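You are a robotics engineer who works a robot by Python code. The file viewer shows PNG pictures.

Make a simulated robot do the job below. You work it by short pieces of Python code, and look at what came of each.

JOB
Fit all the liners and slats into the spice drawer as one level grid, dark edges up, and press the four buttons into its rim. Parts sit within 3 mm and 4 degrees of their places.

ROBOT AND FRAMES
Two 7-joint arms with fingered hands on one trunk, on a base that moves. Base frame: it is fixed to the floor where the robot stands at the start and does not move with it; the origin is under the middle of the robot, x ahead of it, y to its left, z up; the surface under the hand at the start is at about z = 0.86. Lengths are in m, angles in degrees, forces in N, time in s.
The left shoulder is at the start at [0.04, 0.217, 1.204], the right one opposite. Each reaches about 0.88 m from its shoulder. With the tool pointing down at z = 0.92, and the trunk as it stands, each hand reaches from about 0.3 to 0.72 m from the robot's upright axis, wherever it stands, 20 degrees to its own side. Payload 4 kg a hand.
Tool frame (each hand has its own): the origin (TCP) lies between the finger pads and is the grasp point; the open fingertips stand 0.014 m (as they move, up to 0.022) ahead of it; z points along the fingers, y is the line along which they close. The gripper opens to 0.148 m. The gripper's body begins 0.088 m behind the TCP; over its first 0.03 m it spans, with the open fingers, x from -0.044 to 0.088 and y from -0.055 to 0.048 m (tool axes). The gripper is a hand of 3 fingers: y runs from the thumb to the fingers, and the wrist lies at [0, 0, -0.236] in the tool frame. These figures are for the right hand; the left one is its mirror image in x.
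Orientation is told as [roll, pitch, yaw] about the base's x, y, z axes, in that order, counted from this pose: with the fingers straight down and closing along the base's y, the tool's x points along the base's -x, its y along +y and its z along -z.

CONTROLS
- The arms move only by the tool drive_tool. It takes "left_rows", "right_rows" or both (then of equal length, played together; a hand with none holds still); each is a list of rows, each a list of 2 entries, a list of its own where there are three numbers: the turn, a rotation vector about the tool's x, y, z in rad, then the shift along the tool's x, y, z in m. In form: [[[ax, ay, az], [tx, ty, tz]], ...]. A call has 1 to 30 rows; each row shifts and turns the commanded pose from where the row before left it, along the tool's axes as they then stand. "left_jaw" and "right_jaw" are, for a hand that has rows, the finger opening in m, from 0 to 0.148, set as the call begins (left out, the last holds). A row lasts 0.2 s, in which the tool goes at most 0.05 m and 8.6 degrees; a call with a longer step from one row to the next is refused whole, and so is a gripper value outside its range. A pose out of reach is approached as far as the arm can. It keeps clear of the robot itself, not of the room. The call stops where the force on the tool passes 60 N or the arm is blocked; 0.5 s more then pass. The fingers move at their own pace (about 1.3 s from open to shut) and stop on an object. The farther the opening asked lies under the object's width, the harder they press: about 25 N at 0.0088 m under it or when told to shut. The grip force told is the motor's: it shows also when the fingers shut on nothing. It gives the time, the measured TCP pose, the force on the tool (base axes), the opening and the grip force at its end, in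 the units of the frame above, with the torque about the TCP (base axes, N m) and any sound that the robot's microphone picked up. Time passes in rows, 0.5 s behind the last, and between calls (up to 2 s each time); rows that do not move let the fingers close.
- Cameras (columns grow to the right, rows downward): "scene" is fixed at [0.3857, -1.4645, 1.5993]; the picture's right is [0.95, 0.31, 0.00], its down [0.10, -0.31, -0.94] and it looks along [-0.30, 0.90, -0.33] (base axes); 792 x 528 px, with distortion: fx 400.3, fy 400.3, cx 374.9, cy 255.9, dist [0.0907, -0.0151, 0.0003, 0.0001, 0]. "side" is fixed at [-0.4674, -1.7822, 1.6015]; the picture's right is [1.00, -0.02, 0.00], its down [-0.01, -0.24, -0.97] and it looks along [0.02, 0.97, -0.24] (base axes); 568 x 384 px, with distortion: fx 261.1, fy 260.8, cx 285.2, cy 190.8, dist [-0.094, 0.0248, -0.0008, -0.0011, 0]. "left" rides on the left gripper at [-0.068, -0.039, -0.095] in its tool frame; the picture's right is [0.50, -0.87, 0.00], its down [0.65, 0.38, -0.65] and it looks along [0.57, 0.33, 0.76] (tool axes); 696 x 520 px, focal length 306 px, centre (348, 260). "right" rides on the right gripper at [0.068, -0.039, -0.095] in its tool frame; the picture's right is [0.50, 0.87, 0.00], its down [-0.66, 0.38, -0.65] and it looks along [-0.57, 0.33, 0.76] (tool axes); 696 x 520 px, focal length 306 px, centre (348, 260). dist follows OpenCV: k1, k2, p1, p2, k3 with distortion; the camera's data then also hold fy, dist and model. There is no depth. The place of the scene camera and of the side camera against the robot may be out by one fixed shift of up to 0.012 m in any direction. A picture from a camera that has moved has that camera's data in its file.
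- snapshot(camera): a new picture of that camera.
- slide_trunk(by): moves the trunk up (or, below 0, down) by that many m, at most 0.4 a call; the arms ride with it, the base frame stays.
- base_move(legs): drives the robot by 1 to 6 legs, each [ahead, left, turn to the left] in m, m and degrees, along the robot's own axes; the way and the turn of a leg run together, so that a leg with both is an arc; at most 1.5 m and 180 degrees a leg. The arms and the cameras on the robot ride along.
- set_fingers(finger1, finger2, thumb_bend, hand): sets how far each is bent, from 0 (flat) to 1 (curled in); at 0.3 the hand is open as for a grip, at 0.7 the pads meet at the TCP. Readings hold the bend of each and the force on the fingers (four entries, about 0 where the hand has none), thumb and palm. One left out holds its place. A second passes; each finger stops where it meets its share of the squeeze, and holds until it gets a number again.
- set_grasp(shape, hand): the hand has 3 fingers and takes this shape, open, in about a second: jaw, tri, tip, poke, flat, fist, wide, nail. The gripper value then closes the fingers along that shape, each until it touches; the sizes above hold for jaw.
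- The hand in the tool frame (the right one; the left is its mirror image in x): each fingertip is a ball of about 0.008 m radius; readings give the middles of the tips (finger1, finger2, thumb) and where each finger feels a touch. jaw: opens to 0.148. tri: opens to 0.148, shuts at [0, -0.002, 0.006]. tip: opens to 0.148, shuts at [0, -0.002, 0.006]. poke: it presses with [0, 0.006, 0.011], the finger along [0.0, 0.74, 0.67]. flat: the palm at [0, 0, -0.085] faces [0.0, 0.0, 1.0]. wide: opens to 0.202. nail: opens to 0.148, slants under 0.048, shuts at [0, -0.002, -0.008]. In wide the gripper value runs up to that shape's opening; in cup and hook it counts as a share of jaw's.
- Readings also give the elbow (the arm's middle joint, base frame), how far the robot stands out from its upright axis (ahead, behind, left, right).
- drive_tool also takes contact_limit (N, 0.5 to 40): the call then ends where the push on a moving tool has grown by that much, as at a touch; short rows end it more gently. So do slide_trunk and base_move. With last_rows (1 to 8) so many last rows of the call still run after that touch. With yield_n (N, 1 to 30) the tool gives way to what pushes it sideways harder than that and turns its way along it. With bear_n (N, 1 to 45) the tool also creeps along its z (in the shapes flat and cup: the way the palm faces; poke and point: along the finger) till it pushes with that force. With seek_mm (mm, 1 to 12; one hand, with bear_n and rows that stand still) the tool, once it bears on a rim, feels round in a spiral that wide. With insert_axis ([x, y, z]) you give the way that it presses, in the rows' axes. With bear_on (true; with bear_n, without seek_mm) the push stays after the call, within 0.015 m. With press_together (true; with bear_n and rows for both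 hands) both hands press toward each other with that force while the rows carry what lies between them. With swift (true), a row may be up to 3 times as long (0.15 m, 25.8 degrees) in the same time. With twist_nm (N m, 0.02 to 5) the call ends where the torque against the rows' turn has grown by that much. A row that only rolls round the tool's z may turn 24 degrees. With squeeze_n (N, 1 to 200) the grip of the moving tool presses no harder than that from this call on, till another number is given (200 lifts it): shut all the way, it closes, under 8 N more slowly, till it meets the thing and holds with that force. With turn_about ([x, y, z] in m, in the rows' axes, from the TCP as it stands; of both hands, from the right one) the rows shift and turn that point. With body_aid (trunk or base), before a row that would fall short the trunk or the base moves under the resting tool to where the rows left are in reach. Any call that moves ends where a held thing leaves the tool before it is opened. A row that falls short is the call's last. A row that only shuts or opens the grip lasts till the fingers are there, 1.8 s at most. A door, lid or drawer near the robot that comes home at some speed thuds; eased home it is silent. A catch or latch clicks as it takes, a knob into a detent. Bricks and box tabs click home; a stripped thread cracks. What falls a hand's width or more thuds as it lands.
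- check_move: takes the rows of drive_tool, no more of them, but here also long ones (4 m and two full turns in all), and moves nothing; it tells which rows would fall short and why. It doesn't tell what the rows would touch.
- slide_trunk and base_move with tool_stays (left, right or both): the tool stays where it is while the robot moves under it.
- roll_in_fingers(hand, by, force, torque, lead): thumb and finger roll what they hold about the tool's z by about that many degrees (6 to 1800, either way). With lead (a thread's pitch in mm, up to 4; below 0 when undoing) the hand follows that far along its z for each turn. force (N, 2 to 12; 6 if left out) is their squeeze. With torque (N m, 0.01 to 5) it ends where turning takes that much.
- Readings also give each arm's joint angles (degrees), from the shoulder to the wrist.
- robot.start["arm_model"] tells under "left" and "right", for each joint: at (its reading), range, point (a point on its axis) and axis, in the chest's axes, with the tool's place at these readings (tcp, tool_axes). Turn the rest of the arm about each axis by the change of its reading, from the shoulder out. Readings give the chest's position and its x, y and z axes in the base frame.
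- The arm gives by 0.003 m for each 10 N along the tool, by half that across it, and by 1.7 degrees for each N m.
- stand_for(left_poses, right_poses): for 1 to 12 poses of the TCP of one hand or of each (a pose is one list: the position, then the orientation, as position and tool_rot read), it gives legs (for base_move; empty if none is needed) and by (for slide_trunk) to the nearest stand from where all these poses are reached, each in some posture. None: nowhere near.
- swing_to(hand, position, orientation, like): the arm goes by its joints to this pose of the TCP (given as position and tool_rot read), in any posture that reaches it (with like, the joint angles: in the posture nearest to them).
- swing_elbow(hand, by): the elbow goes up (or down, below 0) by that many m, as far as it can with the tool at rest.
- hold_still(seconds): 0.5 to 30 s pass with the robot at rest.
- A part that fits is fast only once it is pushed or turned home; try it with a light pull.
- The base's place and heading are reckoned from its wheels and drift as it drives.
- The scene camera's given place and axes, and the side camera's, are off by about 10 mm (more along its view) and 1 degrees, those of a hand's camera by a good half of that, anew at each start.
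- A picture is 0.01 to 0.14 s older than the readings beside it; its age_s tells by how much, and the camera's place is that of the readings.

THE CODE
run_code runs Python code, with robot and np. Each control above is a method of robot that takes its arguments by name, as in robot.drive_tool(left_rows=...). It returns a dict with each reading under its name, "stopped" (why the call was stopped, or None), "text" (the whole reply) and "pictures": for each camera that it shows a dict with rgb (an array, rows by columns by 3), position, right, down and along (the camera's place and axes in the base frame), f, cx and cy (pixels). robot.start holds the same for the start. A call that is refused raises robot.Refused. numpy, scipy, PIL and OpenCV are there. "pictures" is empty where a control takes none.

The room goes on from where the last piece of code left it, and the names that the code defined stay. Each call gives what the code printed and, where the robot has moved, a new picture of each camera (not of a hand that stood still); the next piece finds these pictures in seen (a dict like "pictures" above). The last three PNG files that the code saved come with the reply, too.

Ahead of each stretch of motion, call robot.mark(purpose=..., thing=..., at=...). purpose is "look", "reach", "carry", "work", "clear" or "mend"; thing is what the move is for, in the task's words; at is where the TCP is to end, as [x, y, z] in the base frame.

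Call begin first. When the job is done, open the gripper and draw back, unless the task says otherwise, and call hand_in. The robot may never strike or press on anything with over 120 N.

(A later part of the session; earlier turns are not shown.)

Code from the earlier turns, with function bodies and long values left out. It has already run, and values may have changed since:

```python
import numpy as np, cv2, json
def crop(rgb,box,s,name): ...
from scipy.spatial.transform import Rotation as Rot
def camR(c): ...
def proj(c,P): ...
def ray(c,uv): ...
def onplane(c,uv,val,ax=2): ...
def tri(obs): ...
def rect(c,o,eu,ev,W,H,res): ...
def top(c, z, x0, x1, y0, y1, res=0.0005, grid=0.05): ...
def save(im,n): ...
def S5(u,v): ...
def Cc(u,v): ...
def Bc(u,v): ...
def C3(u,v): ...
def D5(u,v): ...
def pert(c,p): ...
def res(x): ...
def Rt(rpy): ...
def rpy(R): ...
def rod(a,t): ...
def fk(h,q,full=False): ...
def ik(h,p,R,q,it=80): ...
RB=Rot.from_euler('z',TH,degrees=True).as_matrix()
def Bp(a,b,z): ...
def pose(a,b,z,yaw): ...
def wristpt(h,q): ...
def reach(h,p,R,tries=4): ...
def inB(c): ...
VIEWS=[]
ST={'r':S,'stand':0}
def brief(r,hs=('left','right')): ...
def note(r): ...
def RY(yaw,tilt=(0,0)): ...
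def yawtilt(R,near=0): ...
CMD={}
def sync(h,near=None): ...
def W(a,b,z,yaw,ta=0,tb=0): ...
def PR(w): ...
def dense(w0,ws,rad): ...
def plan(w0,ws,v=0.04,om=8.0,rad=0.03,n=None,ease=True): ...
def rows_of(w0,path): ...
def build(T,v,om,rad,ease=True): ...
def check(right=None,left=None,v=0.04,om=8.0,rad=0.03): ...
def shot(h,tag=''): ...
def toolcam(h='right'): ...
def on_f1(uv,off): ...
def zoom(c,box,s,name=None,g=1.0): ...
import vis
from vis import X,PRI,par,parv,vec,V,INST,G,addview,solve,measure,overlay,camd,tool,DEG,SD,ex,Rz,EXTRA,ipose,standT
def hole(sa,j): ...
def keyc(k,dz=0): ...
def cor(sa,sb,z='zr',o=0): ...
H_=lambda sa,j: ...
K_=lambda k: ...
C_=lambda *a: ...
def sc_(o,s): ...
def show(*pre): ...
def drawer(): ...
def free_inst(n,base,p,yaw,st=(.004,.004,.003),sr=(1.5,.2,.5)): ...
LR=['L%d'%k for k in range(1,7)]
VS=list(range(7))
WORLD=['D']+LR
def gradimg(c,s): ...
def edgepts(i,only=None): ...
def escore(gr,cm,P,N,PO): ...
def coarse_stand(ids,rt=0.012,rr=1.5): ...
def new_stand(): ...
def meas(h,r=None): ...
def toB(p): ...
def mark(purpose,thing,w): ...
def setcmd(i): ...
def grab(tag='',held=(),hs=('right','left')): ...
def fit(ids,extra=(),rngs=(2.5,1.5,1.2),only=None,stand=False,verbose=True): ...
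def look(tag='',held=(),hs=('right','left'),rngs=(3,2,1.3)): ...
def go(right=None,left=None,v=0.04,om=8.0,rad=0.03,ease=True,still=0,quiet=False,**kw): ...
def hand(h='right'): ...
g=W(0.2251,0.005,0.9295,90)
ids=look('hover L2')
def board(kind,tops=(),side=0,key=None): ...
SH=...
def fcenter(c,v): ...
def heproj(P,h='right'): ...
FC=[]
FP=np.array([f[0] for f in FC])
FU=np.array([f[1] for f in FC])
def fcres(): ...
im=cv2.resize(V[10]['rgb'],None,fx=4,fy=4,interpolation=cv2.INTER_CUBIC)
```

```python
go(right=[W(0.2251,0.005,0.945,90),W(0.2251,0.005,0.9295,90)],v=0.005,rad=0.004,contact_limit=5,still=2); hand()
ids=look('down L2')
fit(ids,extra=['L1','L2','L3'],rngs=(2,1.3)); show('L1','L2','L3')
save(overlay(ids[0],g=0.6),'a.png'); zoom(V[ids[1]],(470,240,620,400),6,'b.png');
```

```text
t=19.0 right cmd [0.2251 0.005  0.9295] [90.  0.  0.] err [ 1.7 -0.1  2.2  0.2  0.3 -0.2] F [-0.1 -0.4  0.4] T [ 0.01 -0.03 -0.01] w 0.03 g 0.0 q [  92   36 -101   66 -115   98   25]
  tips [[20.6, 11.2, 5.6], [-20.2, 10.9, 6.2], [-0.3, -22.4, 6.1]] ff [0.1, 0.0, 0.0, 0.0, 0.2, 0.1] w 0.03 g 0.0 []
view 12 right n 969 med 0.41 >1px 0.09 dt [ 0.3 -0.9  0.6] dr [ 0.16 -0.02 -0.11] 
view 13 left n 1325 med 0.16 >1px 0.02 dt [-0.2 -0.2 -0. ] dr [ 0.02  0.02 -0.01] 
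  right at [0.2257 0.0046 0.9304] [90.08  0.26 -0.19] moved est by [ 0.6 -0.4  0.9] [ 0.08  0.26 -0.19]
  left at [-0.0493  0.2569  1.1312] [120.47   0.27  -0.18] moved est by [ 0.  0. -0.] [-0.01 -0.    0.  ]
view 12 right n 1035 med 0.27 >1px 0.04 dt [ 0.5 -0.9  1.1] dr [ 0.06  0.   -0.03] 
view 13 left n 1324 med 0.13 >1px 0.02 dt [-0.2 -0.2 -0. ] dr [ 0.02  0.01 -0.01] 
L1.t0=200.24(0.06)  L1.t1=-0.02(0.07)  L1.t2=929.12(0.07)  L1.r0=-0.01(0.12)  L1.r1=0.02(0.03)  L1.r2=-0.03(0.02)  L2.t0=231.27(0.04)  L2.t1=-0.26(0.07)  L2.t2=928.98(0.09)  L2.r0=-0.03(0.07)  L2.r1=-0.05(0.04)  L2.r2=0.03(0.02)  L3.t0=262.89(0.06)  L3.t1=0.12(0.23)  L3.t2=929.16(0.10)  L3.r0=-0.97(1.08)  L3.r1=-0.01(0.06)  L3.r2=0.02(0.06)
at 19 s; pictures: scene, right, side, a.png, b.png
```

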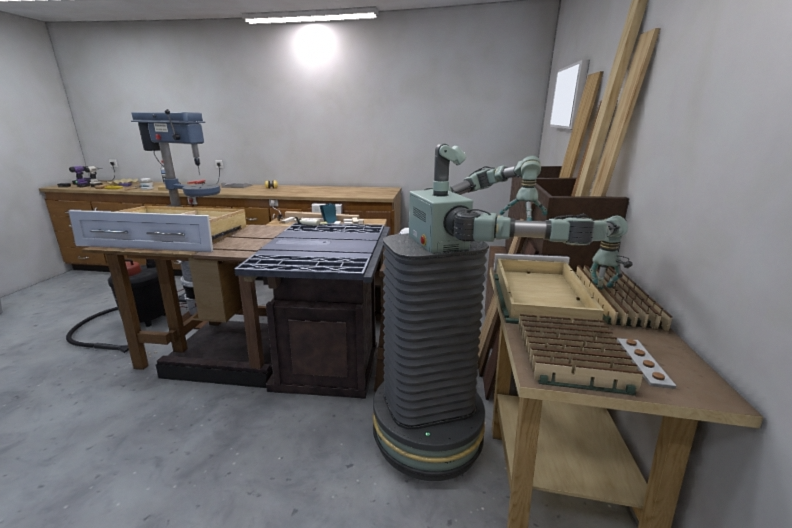

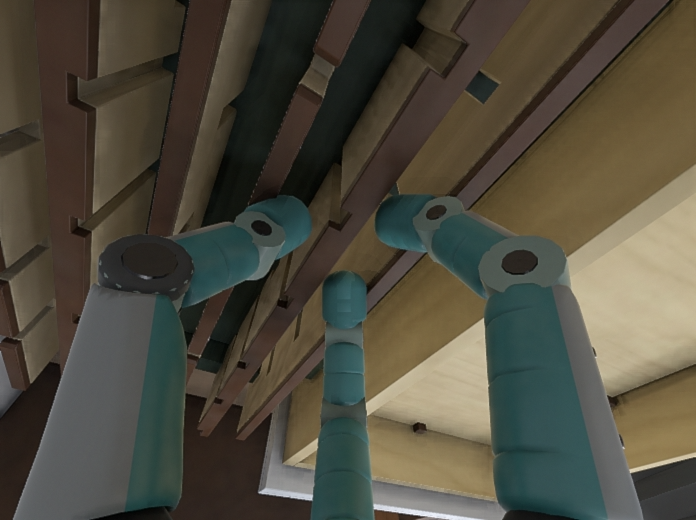

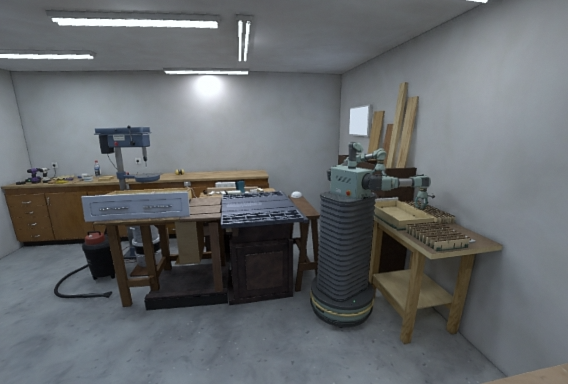

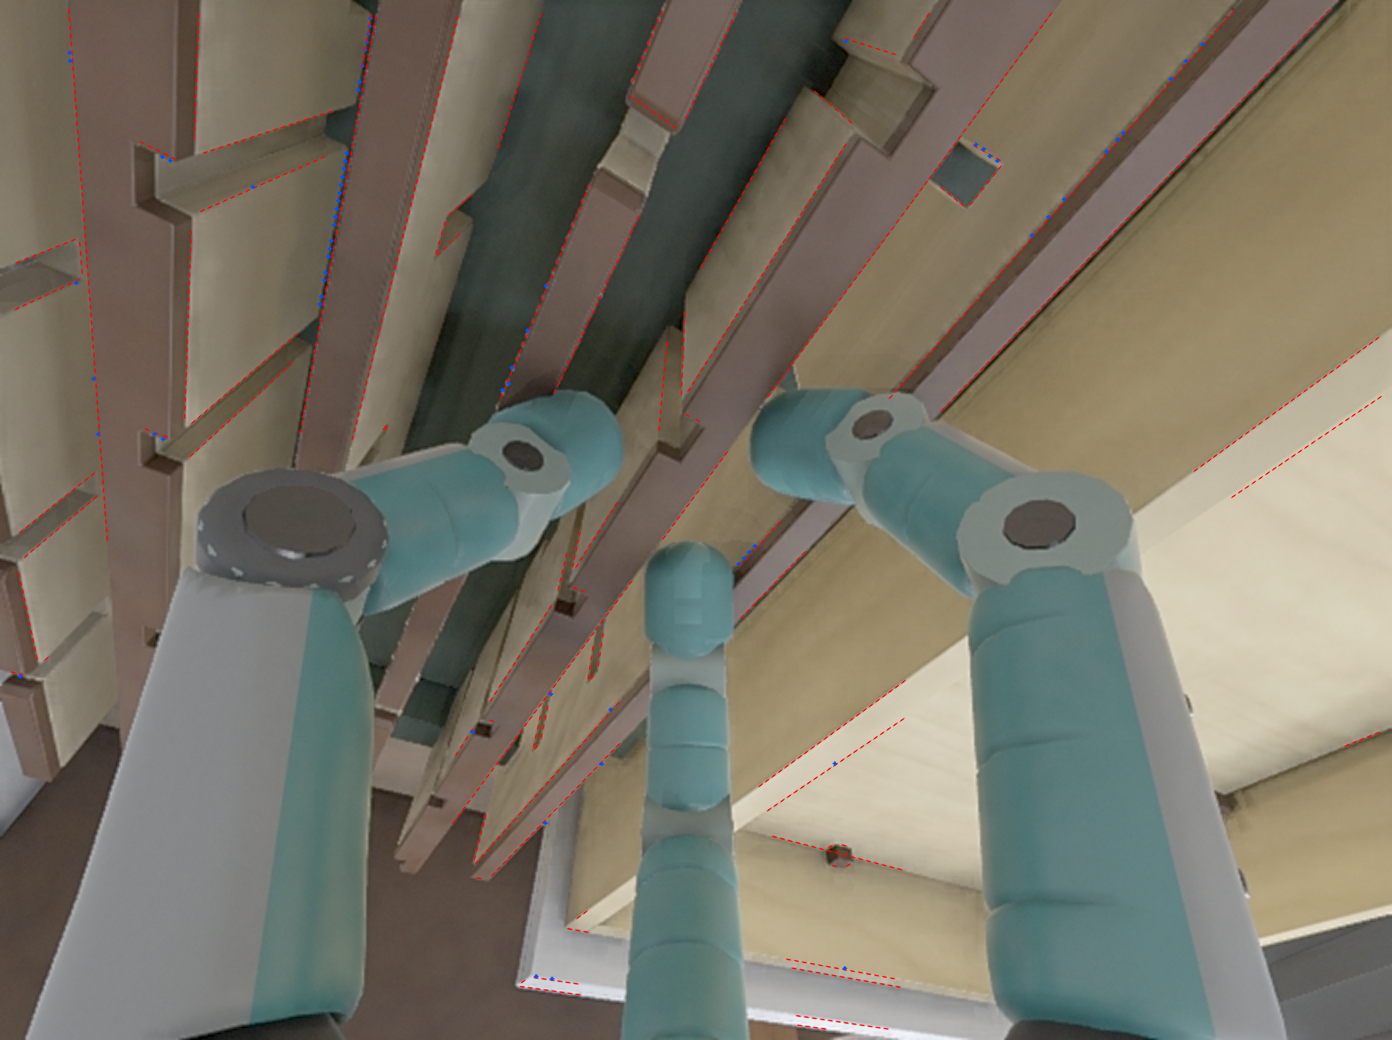

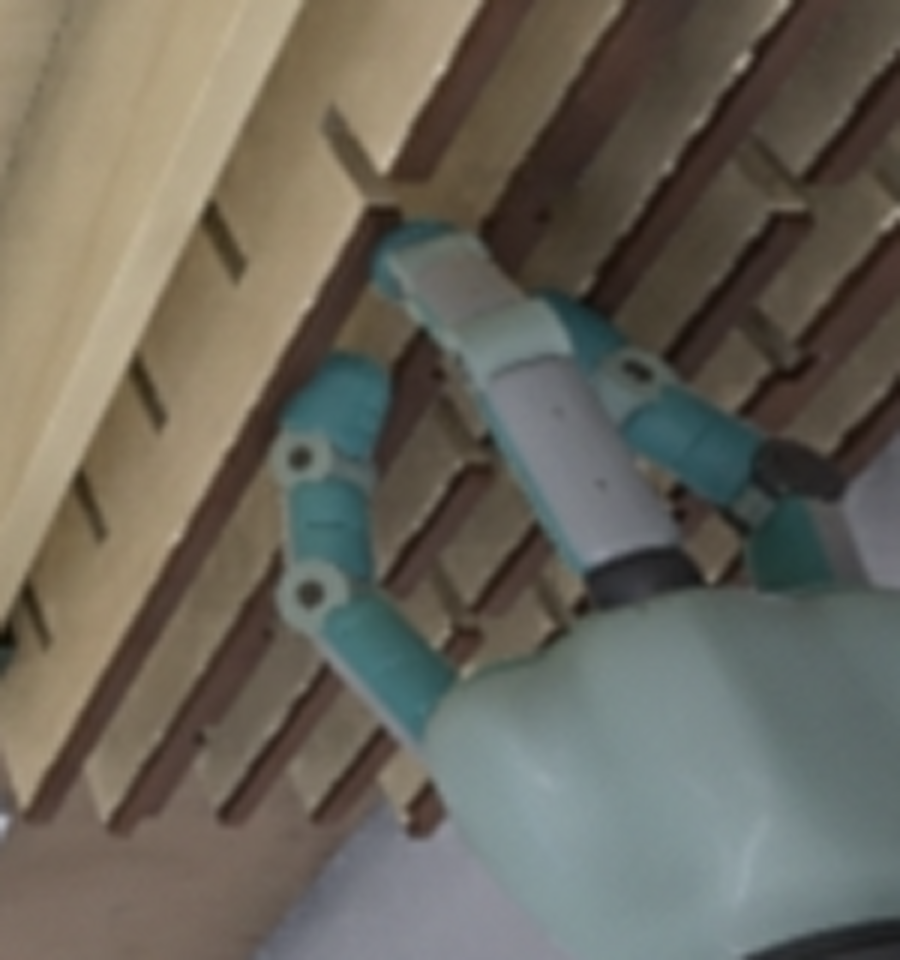

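```python
w=CMD['right'].copy(); w[0]=0.2262; w[2]=0.9283; w[3:]=[90,0,0]
go(right=w,right_jaw=0.025,v=0.002,contact_limit=5); hand()
Z=[[0,0,0],[0,0,0]]
def grip(j,n=3,h='right',**kw):
    r=note(robot.drive_tool(**{h+'_rows':[Z]*n,h+'_jaw':j},**kw)); print('t=%.1f'%r['time_s'],r['stopped'],'F',(np.array(r[h+'_force'])@RB).round(1),'T',(np.array(r[h+'_torque'])@RB).round(2)); hand(h); return r
r=grip(0.0,4)
print([l for l in r['text'].split('\n') if 'right' in l])
ids=look('grip L2')
fit(ids,extra=['L1','L2','L3'],rngs=(3,2,1.3)); show('L1','L2','L3')
save(overlay(ids[0],g=0.6),'a.png')
```

```text
t=20.6 right cmd [0.2262 0.0046 0.9283] [90.  0.  0.] err [ 1.6 -0.1  1.4 -0.3 -0.2 -0.2] F [-0.3 -0.5 -0.2] T [-0.04  0.01  0.  ] w 0.0222 g 1.0 q [  92   35 -101   65 -115   98   25]
  tips [[12.5, 8.2, 3.5], [-12.1, 7.6, 3.2], [0.1, -18.4, 5.2]] ff [0.3, 0.5, 0.0, 0.1, 0.6, 0.0] w 0.0222 g 1.0 [('right_touch', [None, [-0.0121, 0.0, 0.0043], [-0.0002, -0.013, 0.0049]])]
t=22.2 None F [-0.5  0.5  0. ] T [0.02 0.01 0.02]
  tips [[4.5, 6.3, 2.6], [-4.5, 5.8, 1.4], [-0.5, -16.0, 3.5]] ff [0.1, 0.0, 0.1, 0.1, 21.0, 0.0] w 0.0194 g 24.8 [('right_touch', [None, None, [-0.0002, -0.0107, 0.0038]])]
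['right_position: [0.7428, 0.2663, 0.9286]', 'right_tool_rot: [-0.2, 0.3, 97.2]', 'right_force: [-0.6, 0.4, 0.0]', 'right_mean force: [-0.2, 0.08, -0.05]', 'right_torque: [0.02, 0.01, 0.02]', 'right_grip_width: 0.0194', 'right_gripper_force: 24.8', 'right_shape: jaw', 'right_bend: [0.71, 0.72, 0.64]', 'right_finger forces: [0.1, 0.0, 0.1, 0.1, 21.0, 0.0]', 'right_fingertips: [[0.0045, 0.0063, 0.0026], [-0.0045, 0.0058, 0.0014], [-0.0005, -0.016, 0.0035]]', 'right_touch: [-, -, [-0.0002, -0.0107, 0.0038]]', 'right_joint angles: [91.5, 35.1, -100.9, 65.0, -115.0, 97.8, 25.5]', 'right_elbow: [0.5818, 0.036, 1.2082]', "right joints allow a turn about the tool's z of: [170.0, -200.0]"]
view 14 right n 938 med 0.24 >1px 0.07 dt [ 0.3  0.5 -0. ] dr [-0.04 -0.06  0.02] 
view 15 left n 1277 med 0.17 >1px 0.02 dt [-0.3 -0.2  0.1] dr [ 0.03  0.   -0.01] 
  right at [0.227  0.0043 0.928 ] [89.72 -0.34 -0.16] moved est by [ 0.8 -0.3 -0.3] [-0.28 -0.34 -0.16]
  left at [-0.0492  0.2568  1.1313] [120.47   0.28  -0.19] moved est by [ 0.1 -0.1  0.1] [ 0.    0.01 -0.01]
view 14 right n 973 med 0.22 >1px 0.03 dt [ 0.4  0.6 -0.1] dr [-0.01 -0.05  0.04] 
view 15 left n 1325 med 0.14 >1px 0.01 dt [-0.3 -0.2 -0. ] dr [ 0.03  0.01 -0.01] 
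L1.t0=200.27(0.05)  L1.t1=0.01(0.07)  L1.t2=929.03(0.07)  L1.r0=0.02(0.11)  L1.r1=-0.05(0.03)  L1.r2=0.01(0.02)  L2.t0=231.92(0.05)  L2.t1=-0.18(0.07)  L2.t2=929.59(0.10)  L2.r0=0.20(0.07)  L2.r1=0.05(0.04)  L2.r2=-0.24(0.03)  L3.t0=262.42(0.05)  L3.t1=0.10(0.21)  L3.t2=929.04(0.10)  L3.r0=-1.28(1.08)  L3.r1=-0.03(0.06)  L3.r2=0.00(0.06)
at 22 s; pictures: scene, right, side, a.png
```

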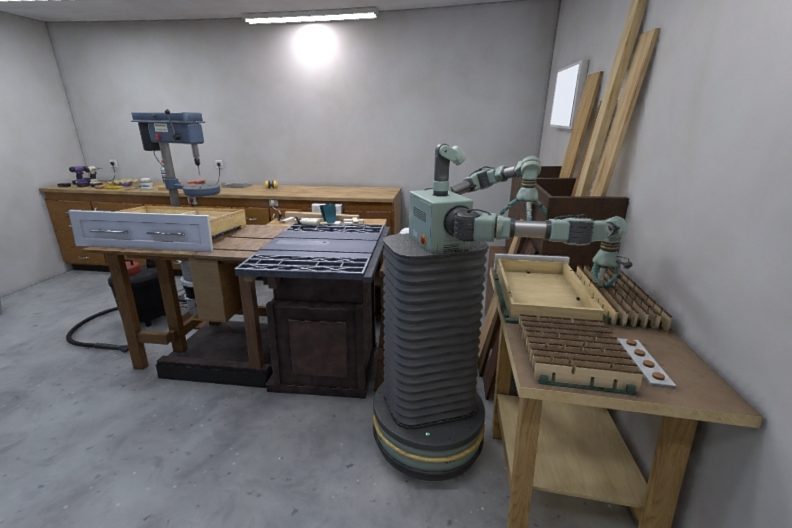

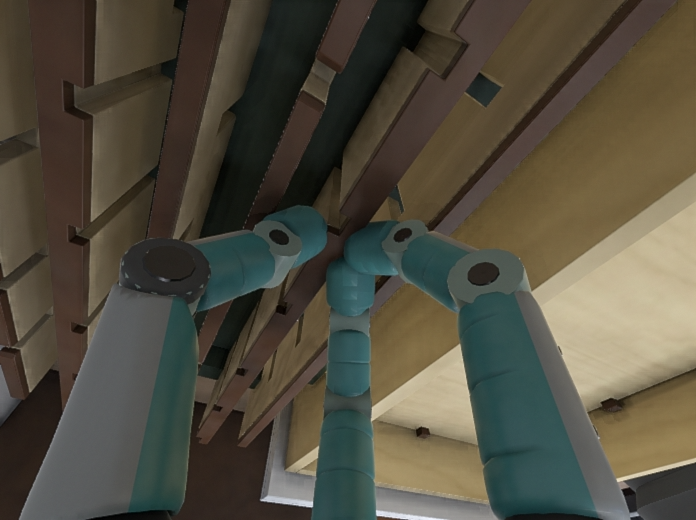

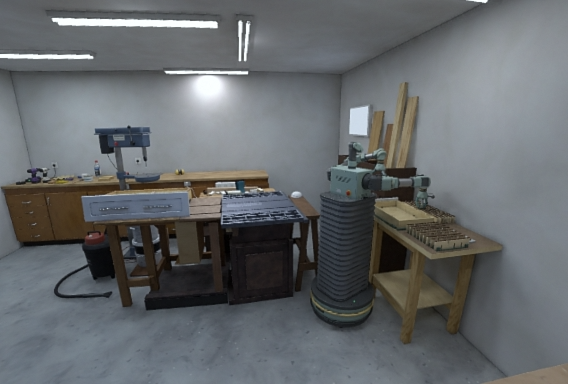

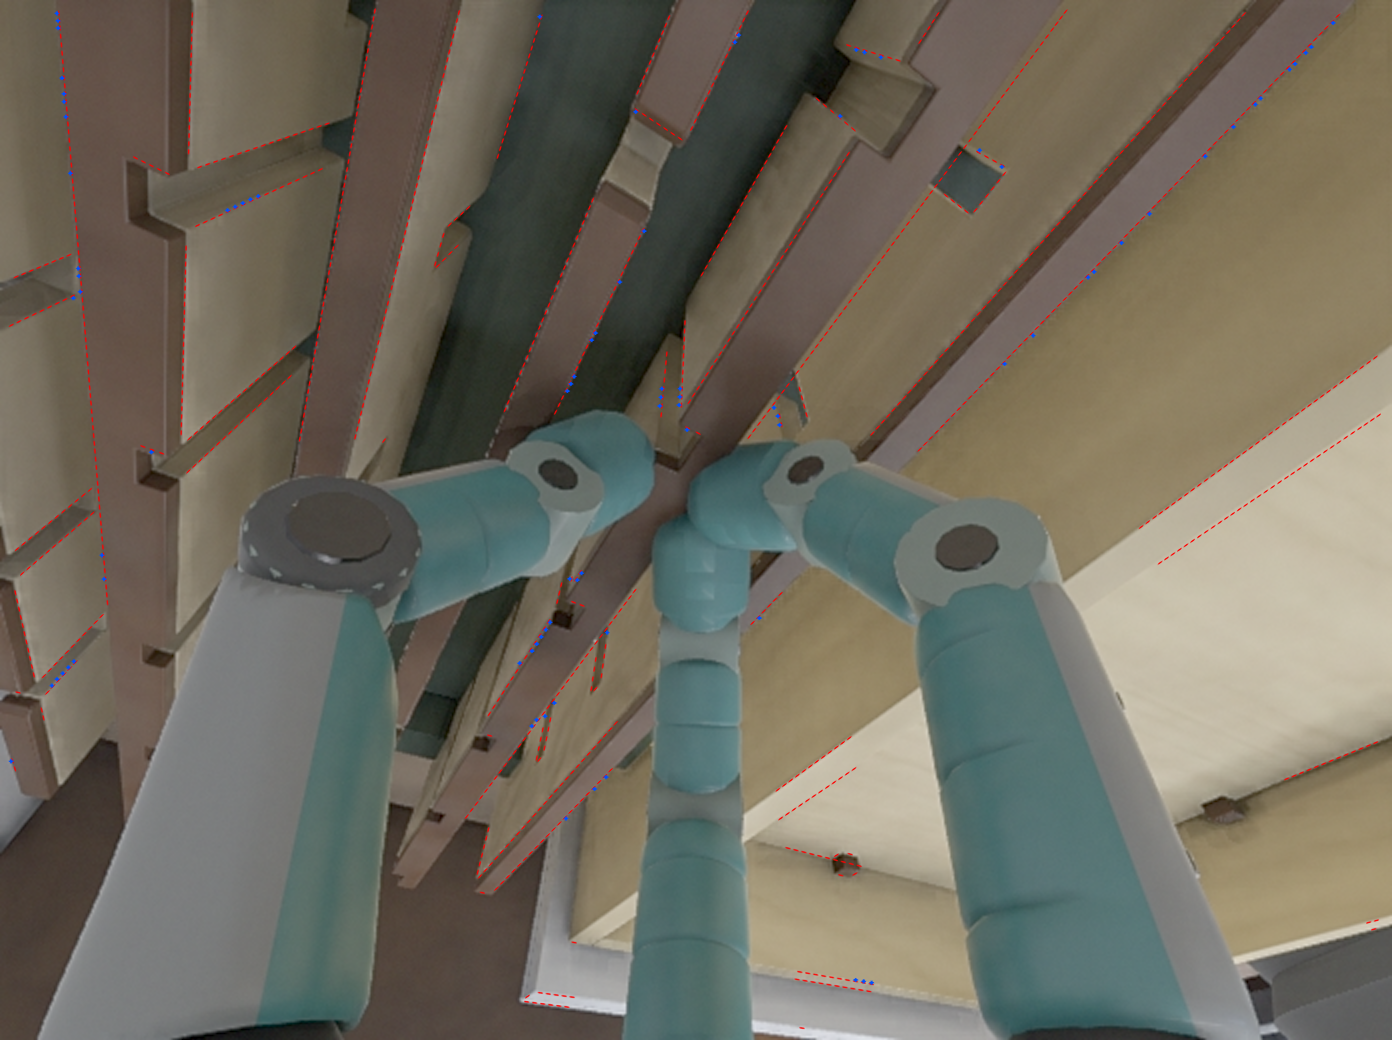

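```python
def take(n,i,hn=None):
    hn=hn or n+'h%d'%i; p,R=tool(i); pb,Rb=ipose(n,i)
    INST[hn]=dict(mode='hand',hand='right',shape=INST[n]['shape'],base=INST[n]['base'],R=R.T@Rb)
    parv(hn+'.t',R.T@(pb-p),.003,True); parv(hn+'.r',[0,0,0],[3*DEG,2*DEG,2*DEG],True)
    if n in WORLD: WORLD.remove(n)
    ST['held']=hn; return hn
def again(i):
    o=ST['held']; hn=INST[o]['base']+'h%d'%i; INST[hn]=dict(INST[o]); parv(hn+'.t',vec(o+'.t',3),.003,True); parv(hn+'.r',vec(o+'.r',3),[3*DEG,2*DEG,2*DEG],True); ST['held']=hn; return hn
def coarse_inst(ids,n,rt=(.002,.002,.003),rr=(4,3,2),N=2500):
    from scipy.optimize import minimize
    E=[]
    for i in ids:
        P,Nn,PO,cm=edgepts(i,[n])
        if len(P): p,R=ipose(n,i); E.append((i,gradimg(V[i],1.5),(P-p)@R,Nn,PO,cm,p,R))
    sg=np.r_[rt,np.array(rr)*DEG]; rs=np.random.default_rng(0); mu=np.zeros(6); C=np.diag(sg**2)/2; bx,bs=mu,-1e9
    for it in range(9):
        xs=np.r_[[bx],rs.multivariate_normal(mu,C,N if it==0 else 500)]; Rs=Rot.from_rotvec(xs[:,3:]).as_matrix()
        s=sum(escore(gr,cm,(np.einsum('kij,nj->kni',Rs,Pl)+xs[:,None,:3])@R.T+p,Nn,PO) for i,gr,Pl,Nn,PO,cm,p,R in E)-1.0*((xs/sg)**2).sum(1)
        k=np.argsort(-s)[:40]; bx,bs=xs[k[0]],s[k[0]]; mu=xs[k].mean(0); C=np.cov(xs[k].T)*1.5+np.diag((sg*0.01)**2)
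    I=INST[n]
    if I['mode']=='hand':
        R1=I['R']@ex(vec(n+'.r',3)); t=vec(n+'.t',3)+R1@bx[:3]; r=Rot.from_matrix(ex(vec(n+'.r',3))@ex(bx[3:])).as_rotvec()
    else:
        p,R=ipose(n,ids[0]); t=p+R@bx[:3]; r=vec(n+'.r',3)+bx[3:]
    for k in range(3): X[n+'.t%d'%k]=t[k]; X[n+'.r%d'%k]=r[k]
    print('  coarse',n,(bx[:3]*1e3).round(1),(bx[3:]/DEG).round(2),'score %.2f'%(bs/sum(len(e[2]) for e in E)))
def where(n,i):
    p,R=ipose(n,i); long=INST[n]['base'][0]=='L'; L=(.232 if long else .132)
    e=[p+R@[s*L,0,-.06] for s in(-1,1)]; e.sort(key=lambda q:q[1] if long else q[0])
    yaw=np.degrees(np.arctan2(R[1,0],R[0,0])); up=R[:,2]
    print('  %s top-mid'%n,(p*1e3).round(1),'yaw %.2f'%yaw,'up tilt(a,b) %.2f %.2f'%(up[0]/DEG,up[1]/DEG),'bottom ends',(e[0]*1e3).round(1),(e[1]*1e3).round(1))
    return p,R
def lookh(tag='',coarse=True,**kw):
    hn=again(len(VIEWS)); ids=look(tag,held=[hn])
    if coarse: coarse_inst(ids,hn,**kw)
    fit(ids,extra=[hn],rngs=(2.5,1.5,1.2))
    for i in ids[:1]: setcmd(i)
    show(hn+'.'); where(hn,ids[0]); print('  pts',{V[i]['hand']:len(V[i]['obs'].get(hn,[[]])[0]) for i in ids}); ST['ids']=ids; return ids
for i in (12,13,14,15): VS.remove(i)
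hn=take('L2',14); show(hn)
mark('carry','long liner',W(-0.10,0.0,0.935,90))
w=CMD['right'].copy(); w[2]=0.955
go(right=w,v=0.008); hand()
ids=lookh('lift L2')
save(overlay(ids[0],g=0.6),'a.png'); save(overlay(ids[1],(420,60,696,420),3),'b.png')
```

```text
L2h14.t0=4.51(0.00)  L2h14.t1=-4.91(0.00)  L2h14.t2=-1.66(0.00)  L2h14.r0=0.00(0.00)  L2h14.r1=0.00(0.00)  L2h14.r2=0.00(0.00)
t=23.8 right cmd [0.227  0.0043 0.955 ] [89.72 -0.34 -0.16] err [-1.5  0.9  0.3 -0.1  0.1 -0. ] F [-0.  -0.1 -1.9] T [ 0.02  0.07 -0.03] w 0.0194 g 25.3 q [  94   35 -101   66 -115  100   24]
  tips [[4.5, 6.3, 2.6], [-4.5, 5.8, 1.4], [-0.5, -16.0, 3.5]] ff [0.0, 0.0, 0.0, 0.0, 21.0, 0.1] w 0.0194 g 25.3 [('right_touch', [None, None, [0.0001, -0.0107, 0.0038]])]
view 16 right n 446 med 0.35 >1px 0.04 dt [ 0.9  0.5 -0.5] dr [ 0.02  0.06 -0.09] 
view 17 left n 1126 med 0.14 >1px 0.01 dt [-0.2 -0.2 -0. ] dr [ 0.03  0.01 -0.  ] 
  right at [0.2258 0.006  0.9544] [89.73 -0.27 -0.08] moved est by [-1.2  1.7 -0.6] [0.01 0.07 0.09]
  left at [-0.0492  0.2568  1.1312] [120.47   0.27  -0.18] moved est by [ 0.  -0.  -0.1] [ 0.   -0.01  0.01]
  coarse L2h16 [ 0.  -0.7  0. ] [ 0.83 -0.64 -0.3 ] score 0.61
view 16 right n 1100 med 0.19 >1px 0.01 dt [ 1.5 -0.4  0.2] dr [-0.   -0.01 -0.08] 
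view 17 left n 1235 med 0.14 >1px 0.01 dt [-0.2 -0.2 -0. ] dr [ 0.03  0.01 -0.  ] 
  right at [0.2264 0.0051 0.9551] [89.74 -0.29 -0.15] moved est by [ 0.5 -0.9  0.7] [ 0.01 -0.02 -0.07]
L2h16.t0=4.48(0.05)  L2h16.t1=-5.42(0.03)  L2h16.t2=-1.21(0.09)  L2h16.r0=0.72(0.06)  L2h16.r1=-0.61(0.04)  L2h16.r2=-0.24(0.02)
  L2h16 top-mid [231.8   0.6 956.4] yaw 89.51 up tilt(a,b) 0.91 -0.60 bottom ends [ 228.8 -230.7  894. ] [232.8 233.2 898.8]
  pts {'right': 213, 'left': 116}
at 24 s; pictures: scene, right, side, a.png, b.png
```

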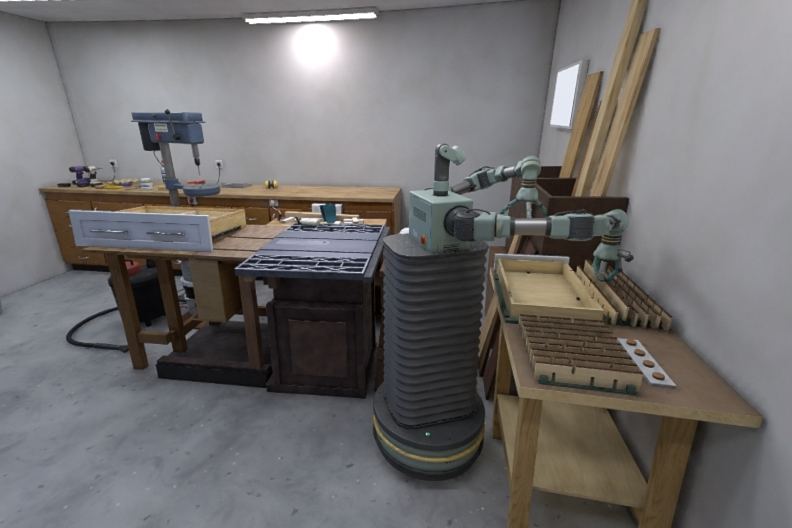

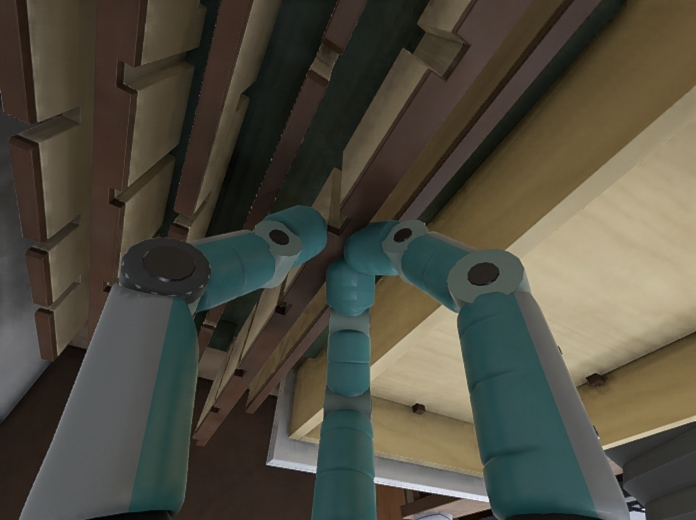

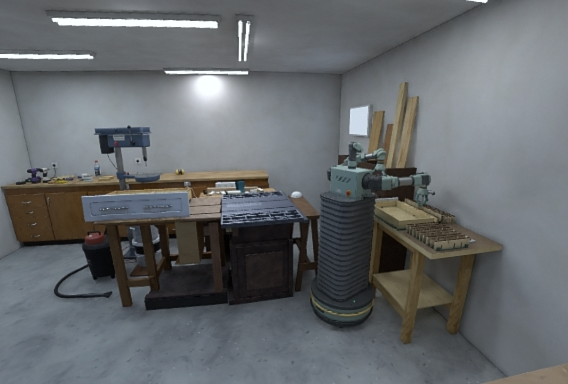

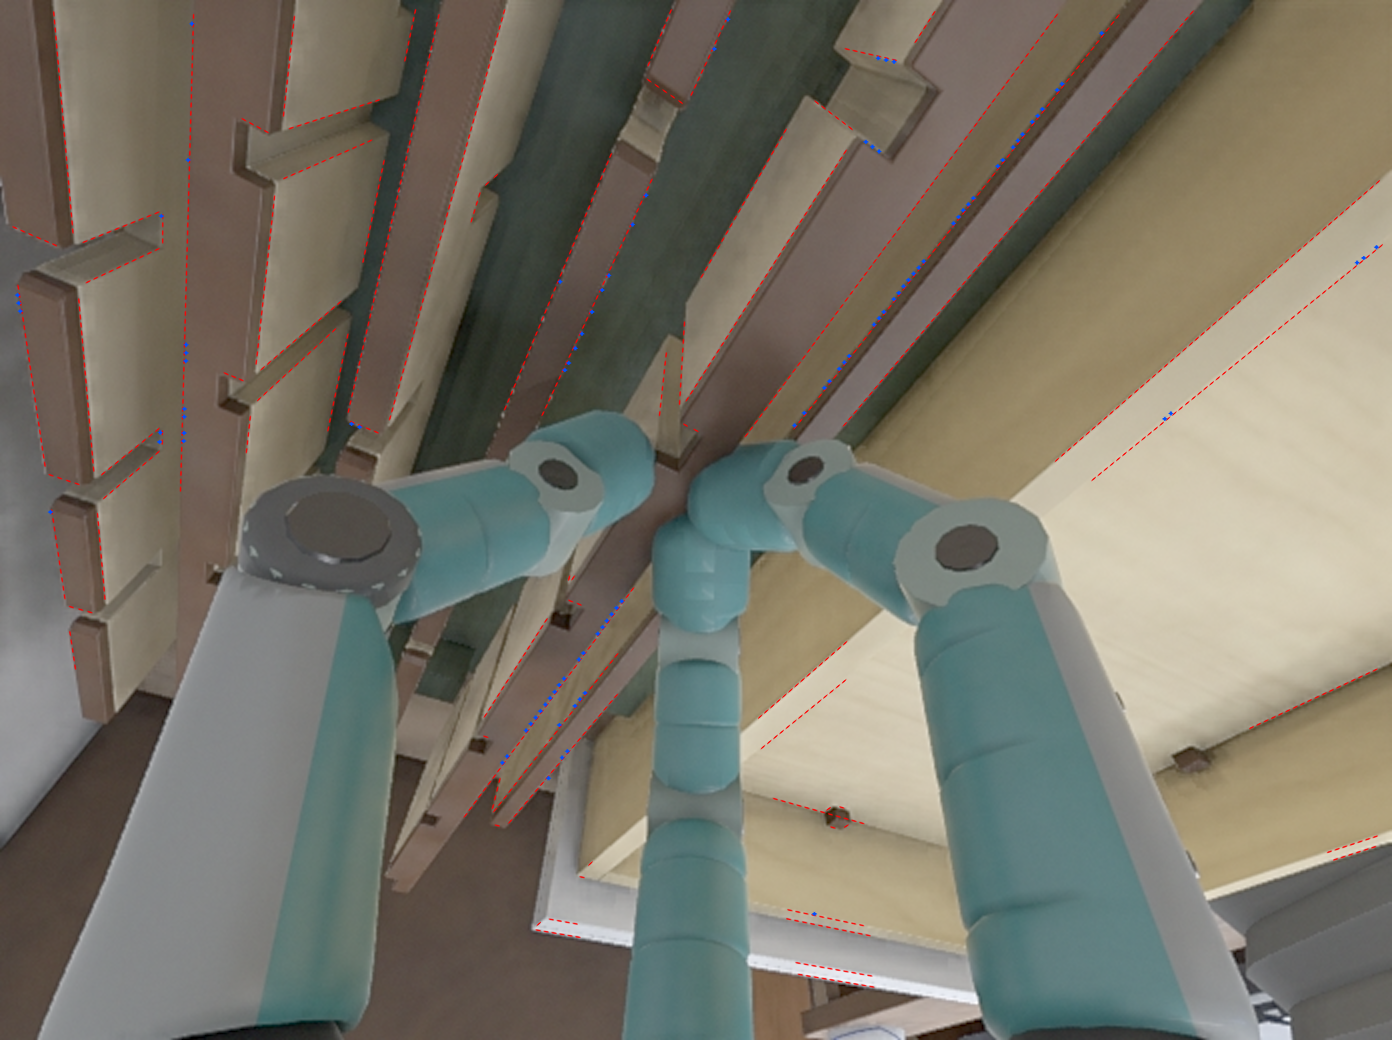

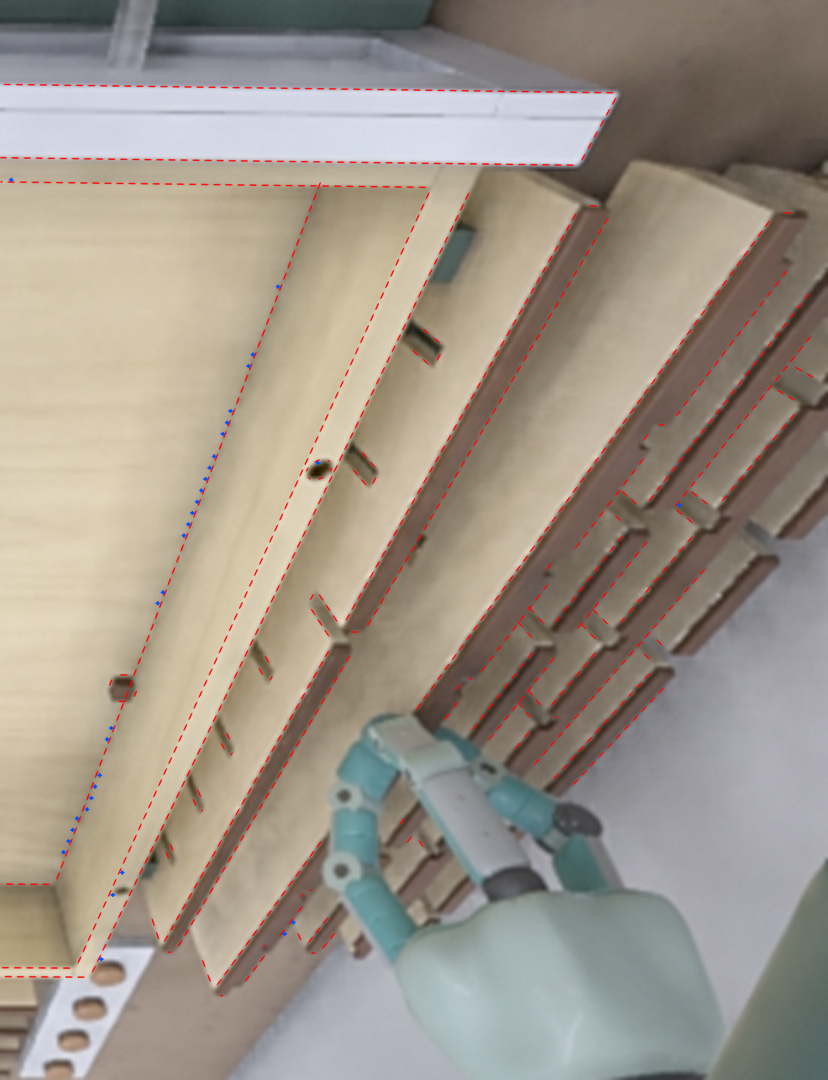

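```python
def face(i,n,side,L=0.25,res=0.0004,s0=None,s1=None,name=None,g=0.7):
    p,R=ipose(n,i); c=camd(i); s0=-L if s0 is None else s0; s1=L if s1 is None else s1
    t=(X['tl'] if INST[n]['base'] in ('L2','L5','s3','s7') else X['ts'])/2
    im=rect(c,p+R@[s0,side*t,0.012],R[:,0],-R[:,2],s1-s0,0.085,res).copy(); im=((im/255.)**g*255).astype(np.uint8)
    st=0.02 if res>0.00025 else 0.005
    for x in np.arange(np.ceil(s0/st)*st,s1,st):
        u=int(round((x-s0)/res)); cv2.line(im,(u,im.shape[0]-8),(u,im.shape[0]),(255,0,0),1); cv2.putText(im,'%d'%round(x*1e3),(u-12,im.shape[0]-11),0,0.35,(255,0,0),1)
    for z in (0,0.03,0.05,0.06):
        v=int(round((0.012+z)/res)); cv2.line(im,(0,v),(10,v),(255,0,0),1); cv2.line(im,(im.shape[1]-10,v),(im.shape[1],v),(255,0,0),1)
    if name: save(im,name)
    return im
hn=ST['held']
save(np.vstack([face(17,hn,1),face(16,hn,-1),face(4,'L1',1),face(5,'L1',1),face(10,'L5',1),face(12,'L5',1)]),'a.png')
save(np.vstack([face(4,'L1',1,s0=-.245,s1=-.11,res=.0001)]),'b.png')
```

```text
at 24 s; pictures: a.png, b.png
```

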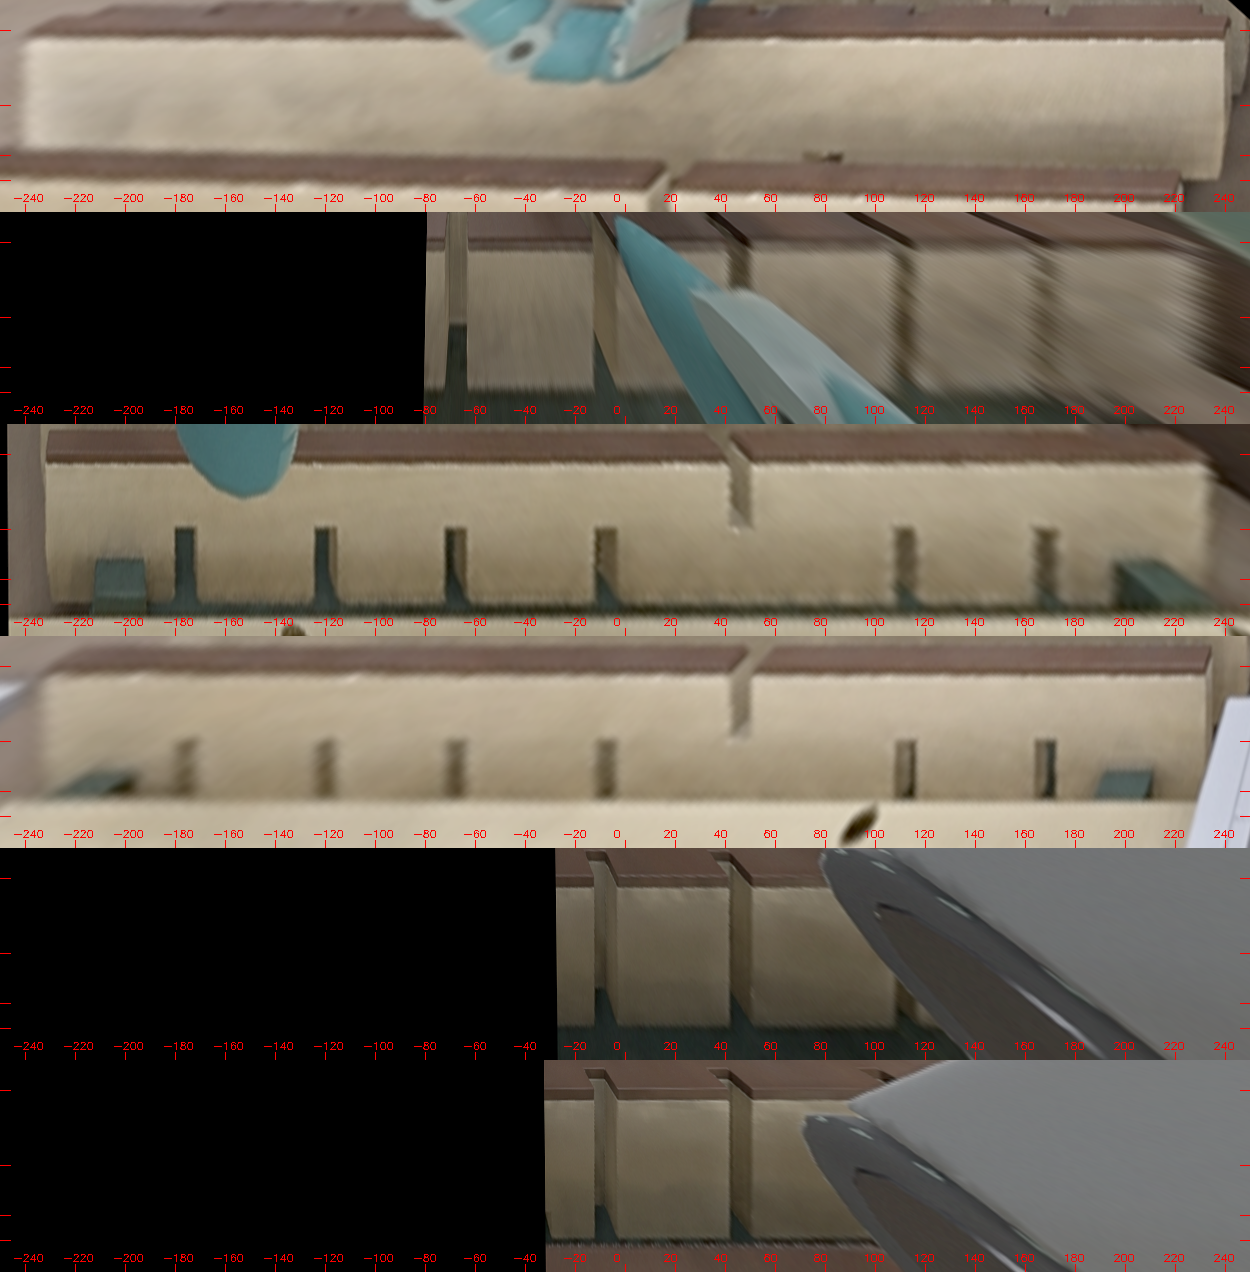

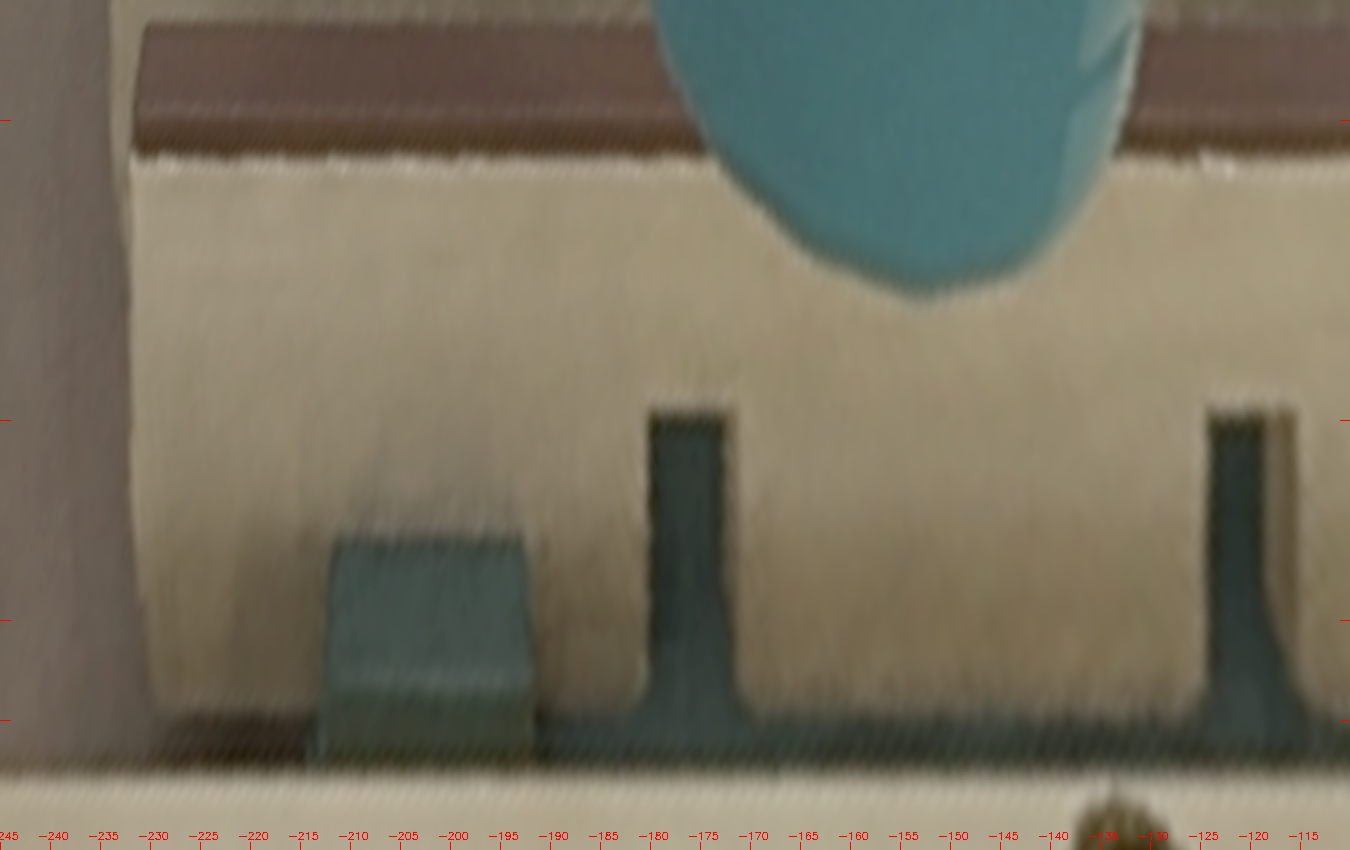

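```python
def check(right=None,left=None,v=0.04,om=8.0,rad=0.03):
    Pth=build(dict(right=right,left=left),v,om,rad)
    k=int(np.ceil(len(list(Pth.values())[0])/30))
    r=robot.check_move(**{h+'_rows':rows_of(CMD[h],P[::-1][::k][::-1]) for h,P in Pth.items()}); print('\n'.join(l for l in r['text'].split('\n') if 'fingertips' not in l)); return r
def tcp_for(p,yaw,hn=None,near=None):
    hn=hn or ST['held']; Rh=INST[hn]['R']@ex(vec(hn+'.r',3)); R=Rz(yaw*DEG)@Rh.T
    y,t=yawtilt(R,CMD['right'][3] if near is None else near); return np.r_[np.array(p)-R@vec(hn+'.t',3),y,t]
wh=tcp_for([-0.110,0,1.008],90); wp=tcp_for([-0.110,0,0.936],90); print(wh,wp)
up=CMD['right'].copy(); up[2]=1.025; up[3:]=wh[3:]; ov=wh.copy(); ov[2]=1.025
check(right=[up,ov,wp],rad=0.02)
r=ST['r']; print(r['chest position'],r['trunk travel left (down, up)'])
def shoulder():
    r=ST['r']; A=np.array(r['chest axes']); p=np.array(r['chest position'])+0.035*A[0]-0.2168*A[1]; Rs,ts=standT(ST['stand']); return Rs@(p@RB)+ts
print(shoulder())
```

```text
[-0.1154  0.0044  1.0066 90.2196 -0.882  -1.0703] [-0.1154  0.0044  0.9346 90.2196 -0.882  -1.0703]
every row is in reach
[0.0698, 0.1813, 1.2042] [-0.375, 0.131]
[-0.3258 -0.1731  1.2035]
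at 24 s; pictures: scene, side
```

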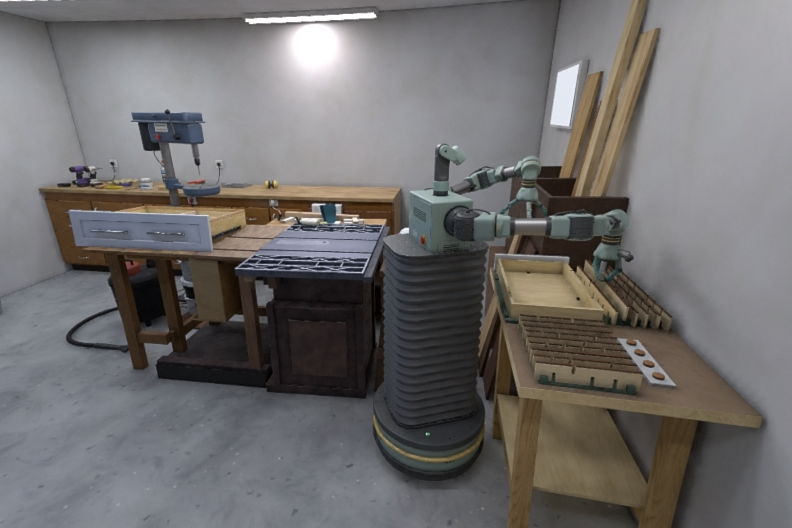

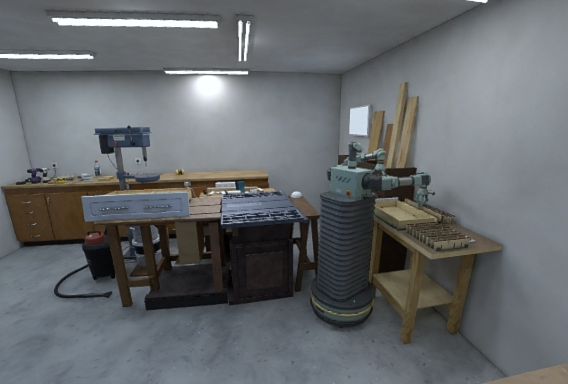

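```python
wh=tcp_for([-0.107,0,1.012],90); ov=wh.copy(); ov[2]=1.025; ov[0]+=0.03
go(right=[up,ov,wh],v=0.03,rad=0.03); hand(); print(ST['r']['right_elbow'],ST['r']['chest position'])
ids=lookh('hover near liner',rr=(5,5,4))
save(overlay(ids[0],g=0.7),'a.png'); save(overlay(ids[1],(130,20,500,420),3),'b.png')
```

```text
t=28.3 right cmd [-0.1124  0.0044  1.0106] [90.22 -0.88 -1.07] err [-1.2 -1.2 -1.3 -0.1 -0.1  0.2] F [-0.5 -0.4 -2.5] T [-0.   -0.01  0.  ] w 0.0194 g 25.3 q [  97   39  -87  143 -118  112   93]
  tips [[4.5, 6.3, 2.6], [-4.5, 5.8, 1.4], [-0.5, -16.0, 3.5]] ff [0.0, 0.1, 0.1, 0.0, 21.0, 0.1] w 0.0194 g 25.3 [('right_touch', [None, None, [-0.0004, -0.0109, 0.004]])]
[0.5783, 0.0124, 1.2445] [0.0698, 0.1825, 1.204]
view 18 right n 160 med 0.14 >1px 0.01 dt [-0.2 -0.7  0.3] dr [-0.02  0.05 -0.05] 
view 19 left n 1308 med 0.14 >1px 0.02 dt [-0.2 -0.1 -0. ] dr [ 0.02  0.01 -0.02] 
  right at [-0.1133  0.0028  1.0092] [90.24 -1.01 -0.92] moved est by [-0.9 -1.6 -1.4] [ 0.02 -0.13  0.15]
  left at [-0.0494  0.2571  1.1311] [120.46   0.25  -0.19] moved est by [-0.2  0.3 -0.1] [-0.02 -0.03 -0.01]
  coarse L2h18 [ 0.4  0.3 -1.2] [-0.16 -0.18  0.01] score 0.72
view 18 right n 366 med 0.13 >1px 0.01 dt [-0.2 -0.9  0.5] dr [-0.02  0.03 -0.09] 
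view 19 left n 1407 med 0.14 >1px 0.02 dt [-0.2 -0.1 -0. ] dr [ 0.02  0.01 -0.02] 
  right at [-0.1132  0.0026  1.0093] [90.2  -1.01 -0.93] moved est by [ 0.1 -0.2  0.1] [-0.04  0.   -0.02]
L2h18.t0=4.13(0.04)  L2h18.t1=-5.25(0.06)  L2h18.t2=-0.48(0.19)  L2h18.r0=0.71(0.12)  L2h18.r1=-1.06(0.09)  L2h18.r2=-0.25(0.03)
  L2h18 top-mid [-108.    -1.5 1010. ] yaw 89.98 up tilt(a,b) 0.13 -0.32 bottom ends [-108.2 -233.2  948.7] [-108.   230.8  951.3]
  pts {'right': 208, 'left': 102}
at 28 s; pictures: scene, right, side, a.png, b.png
```

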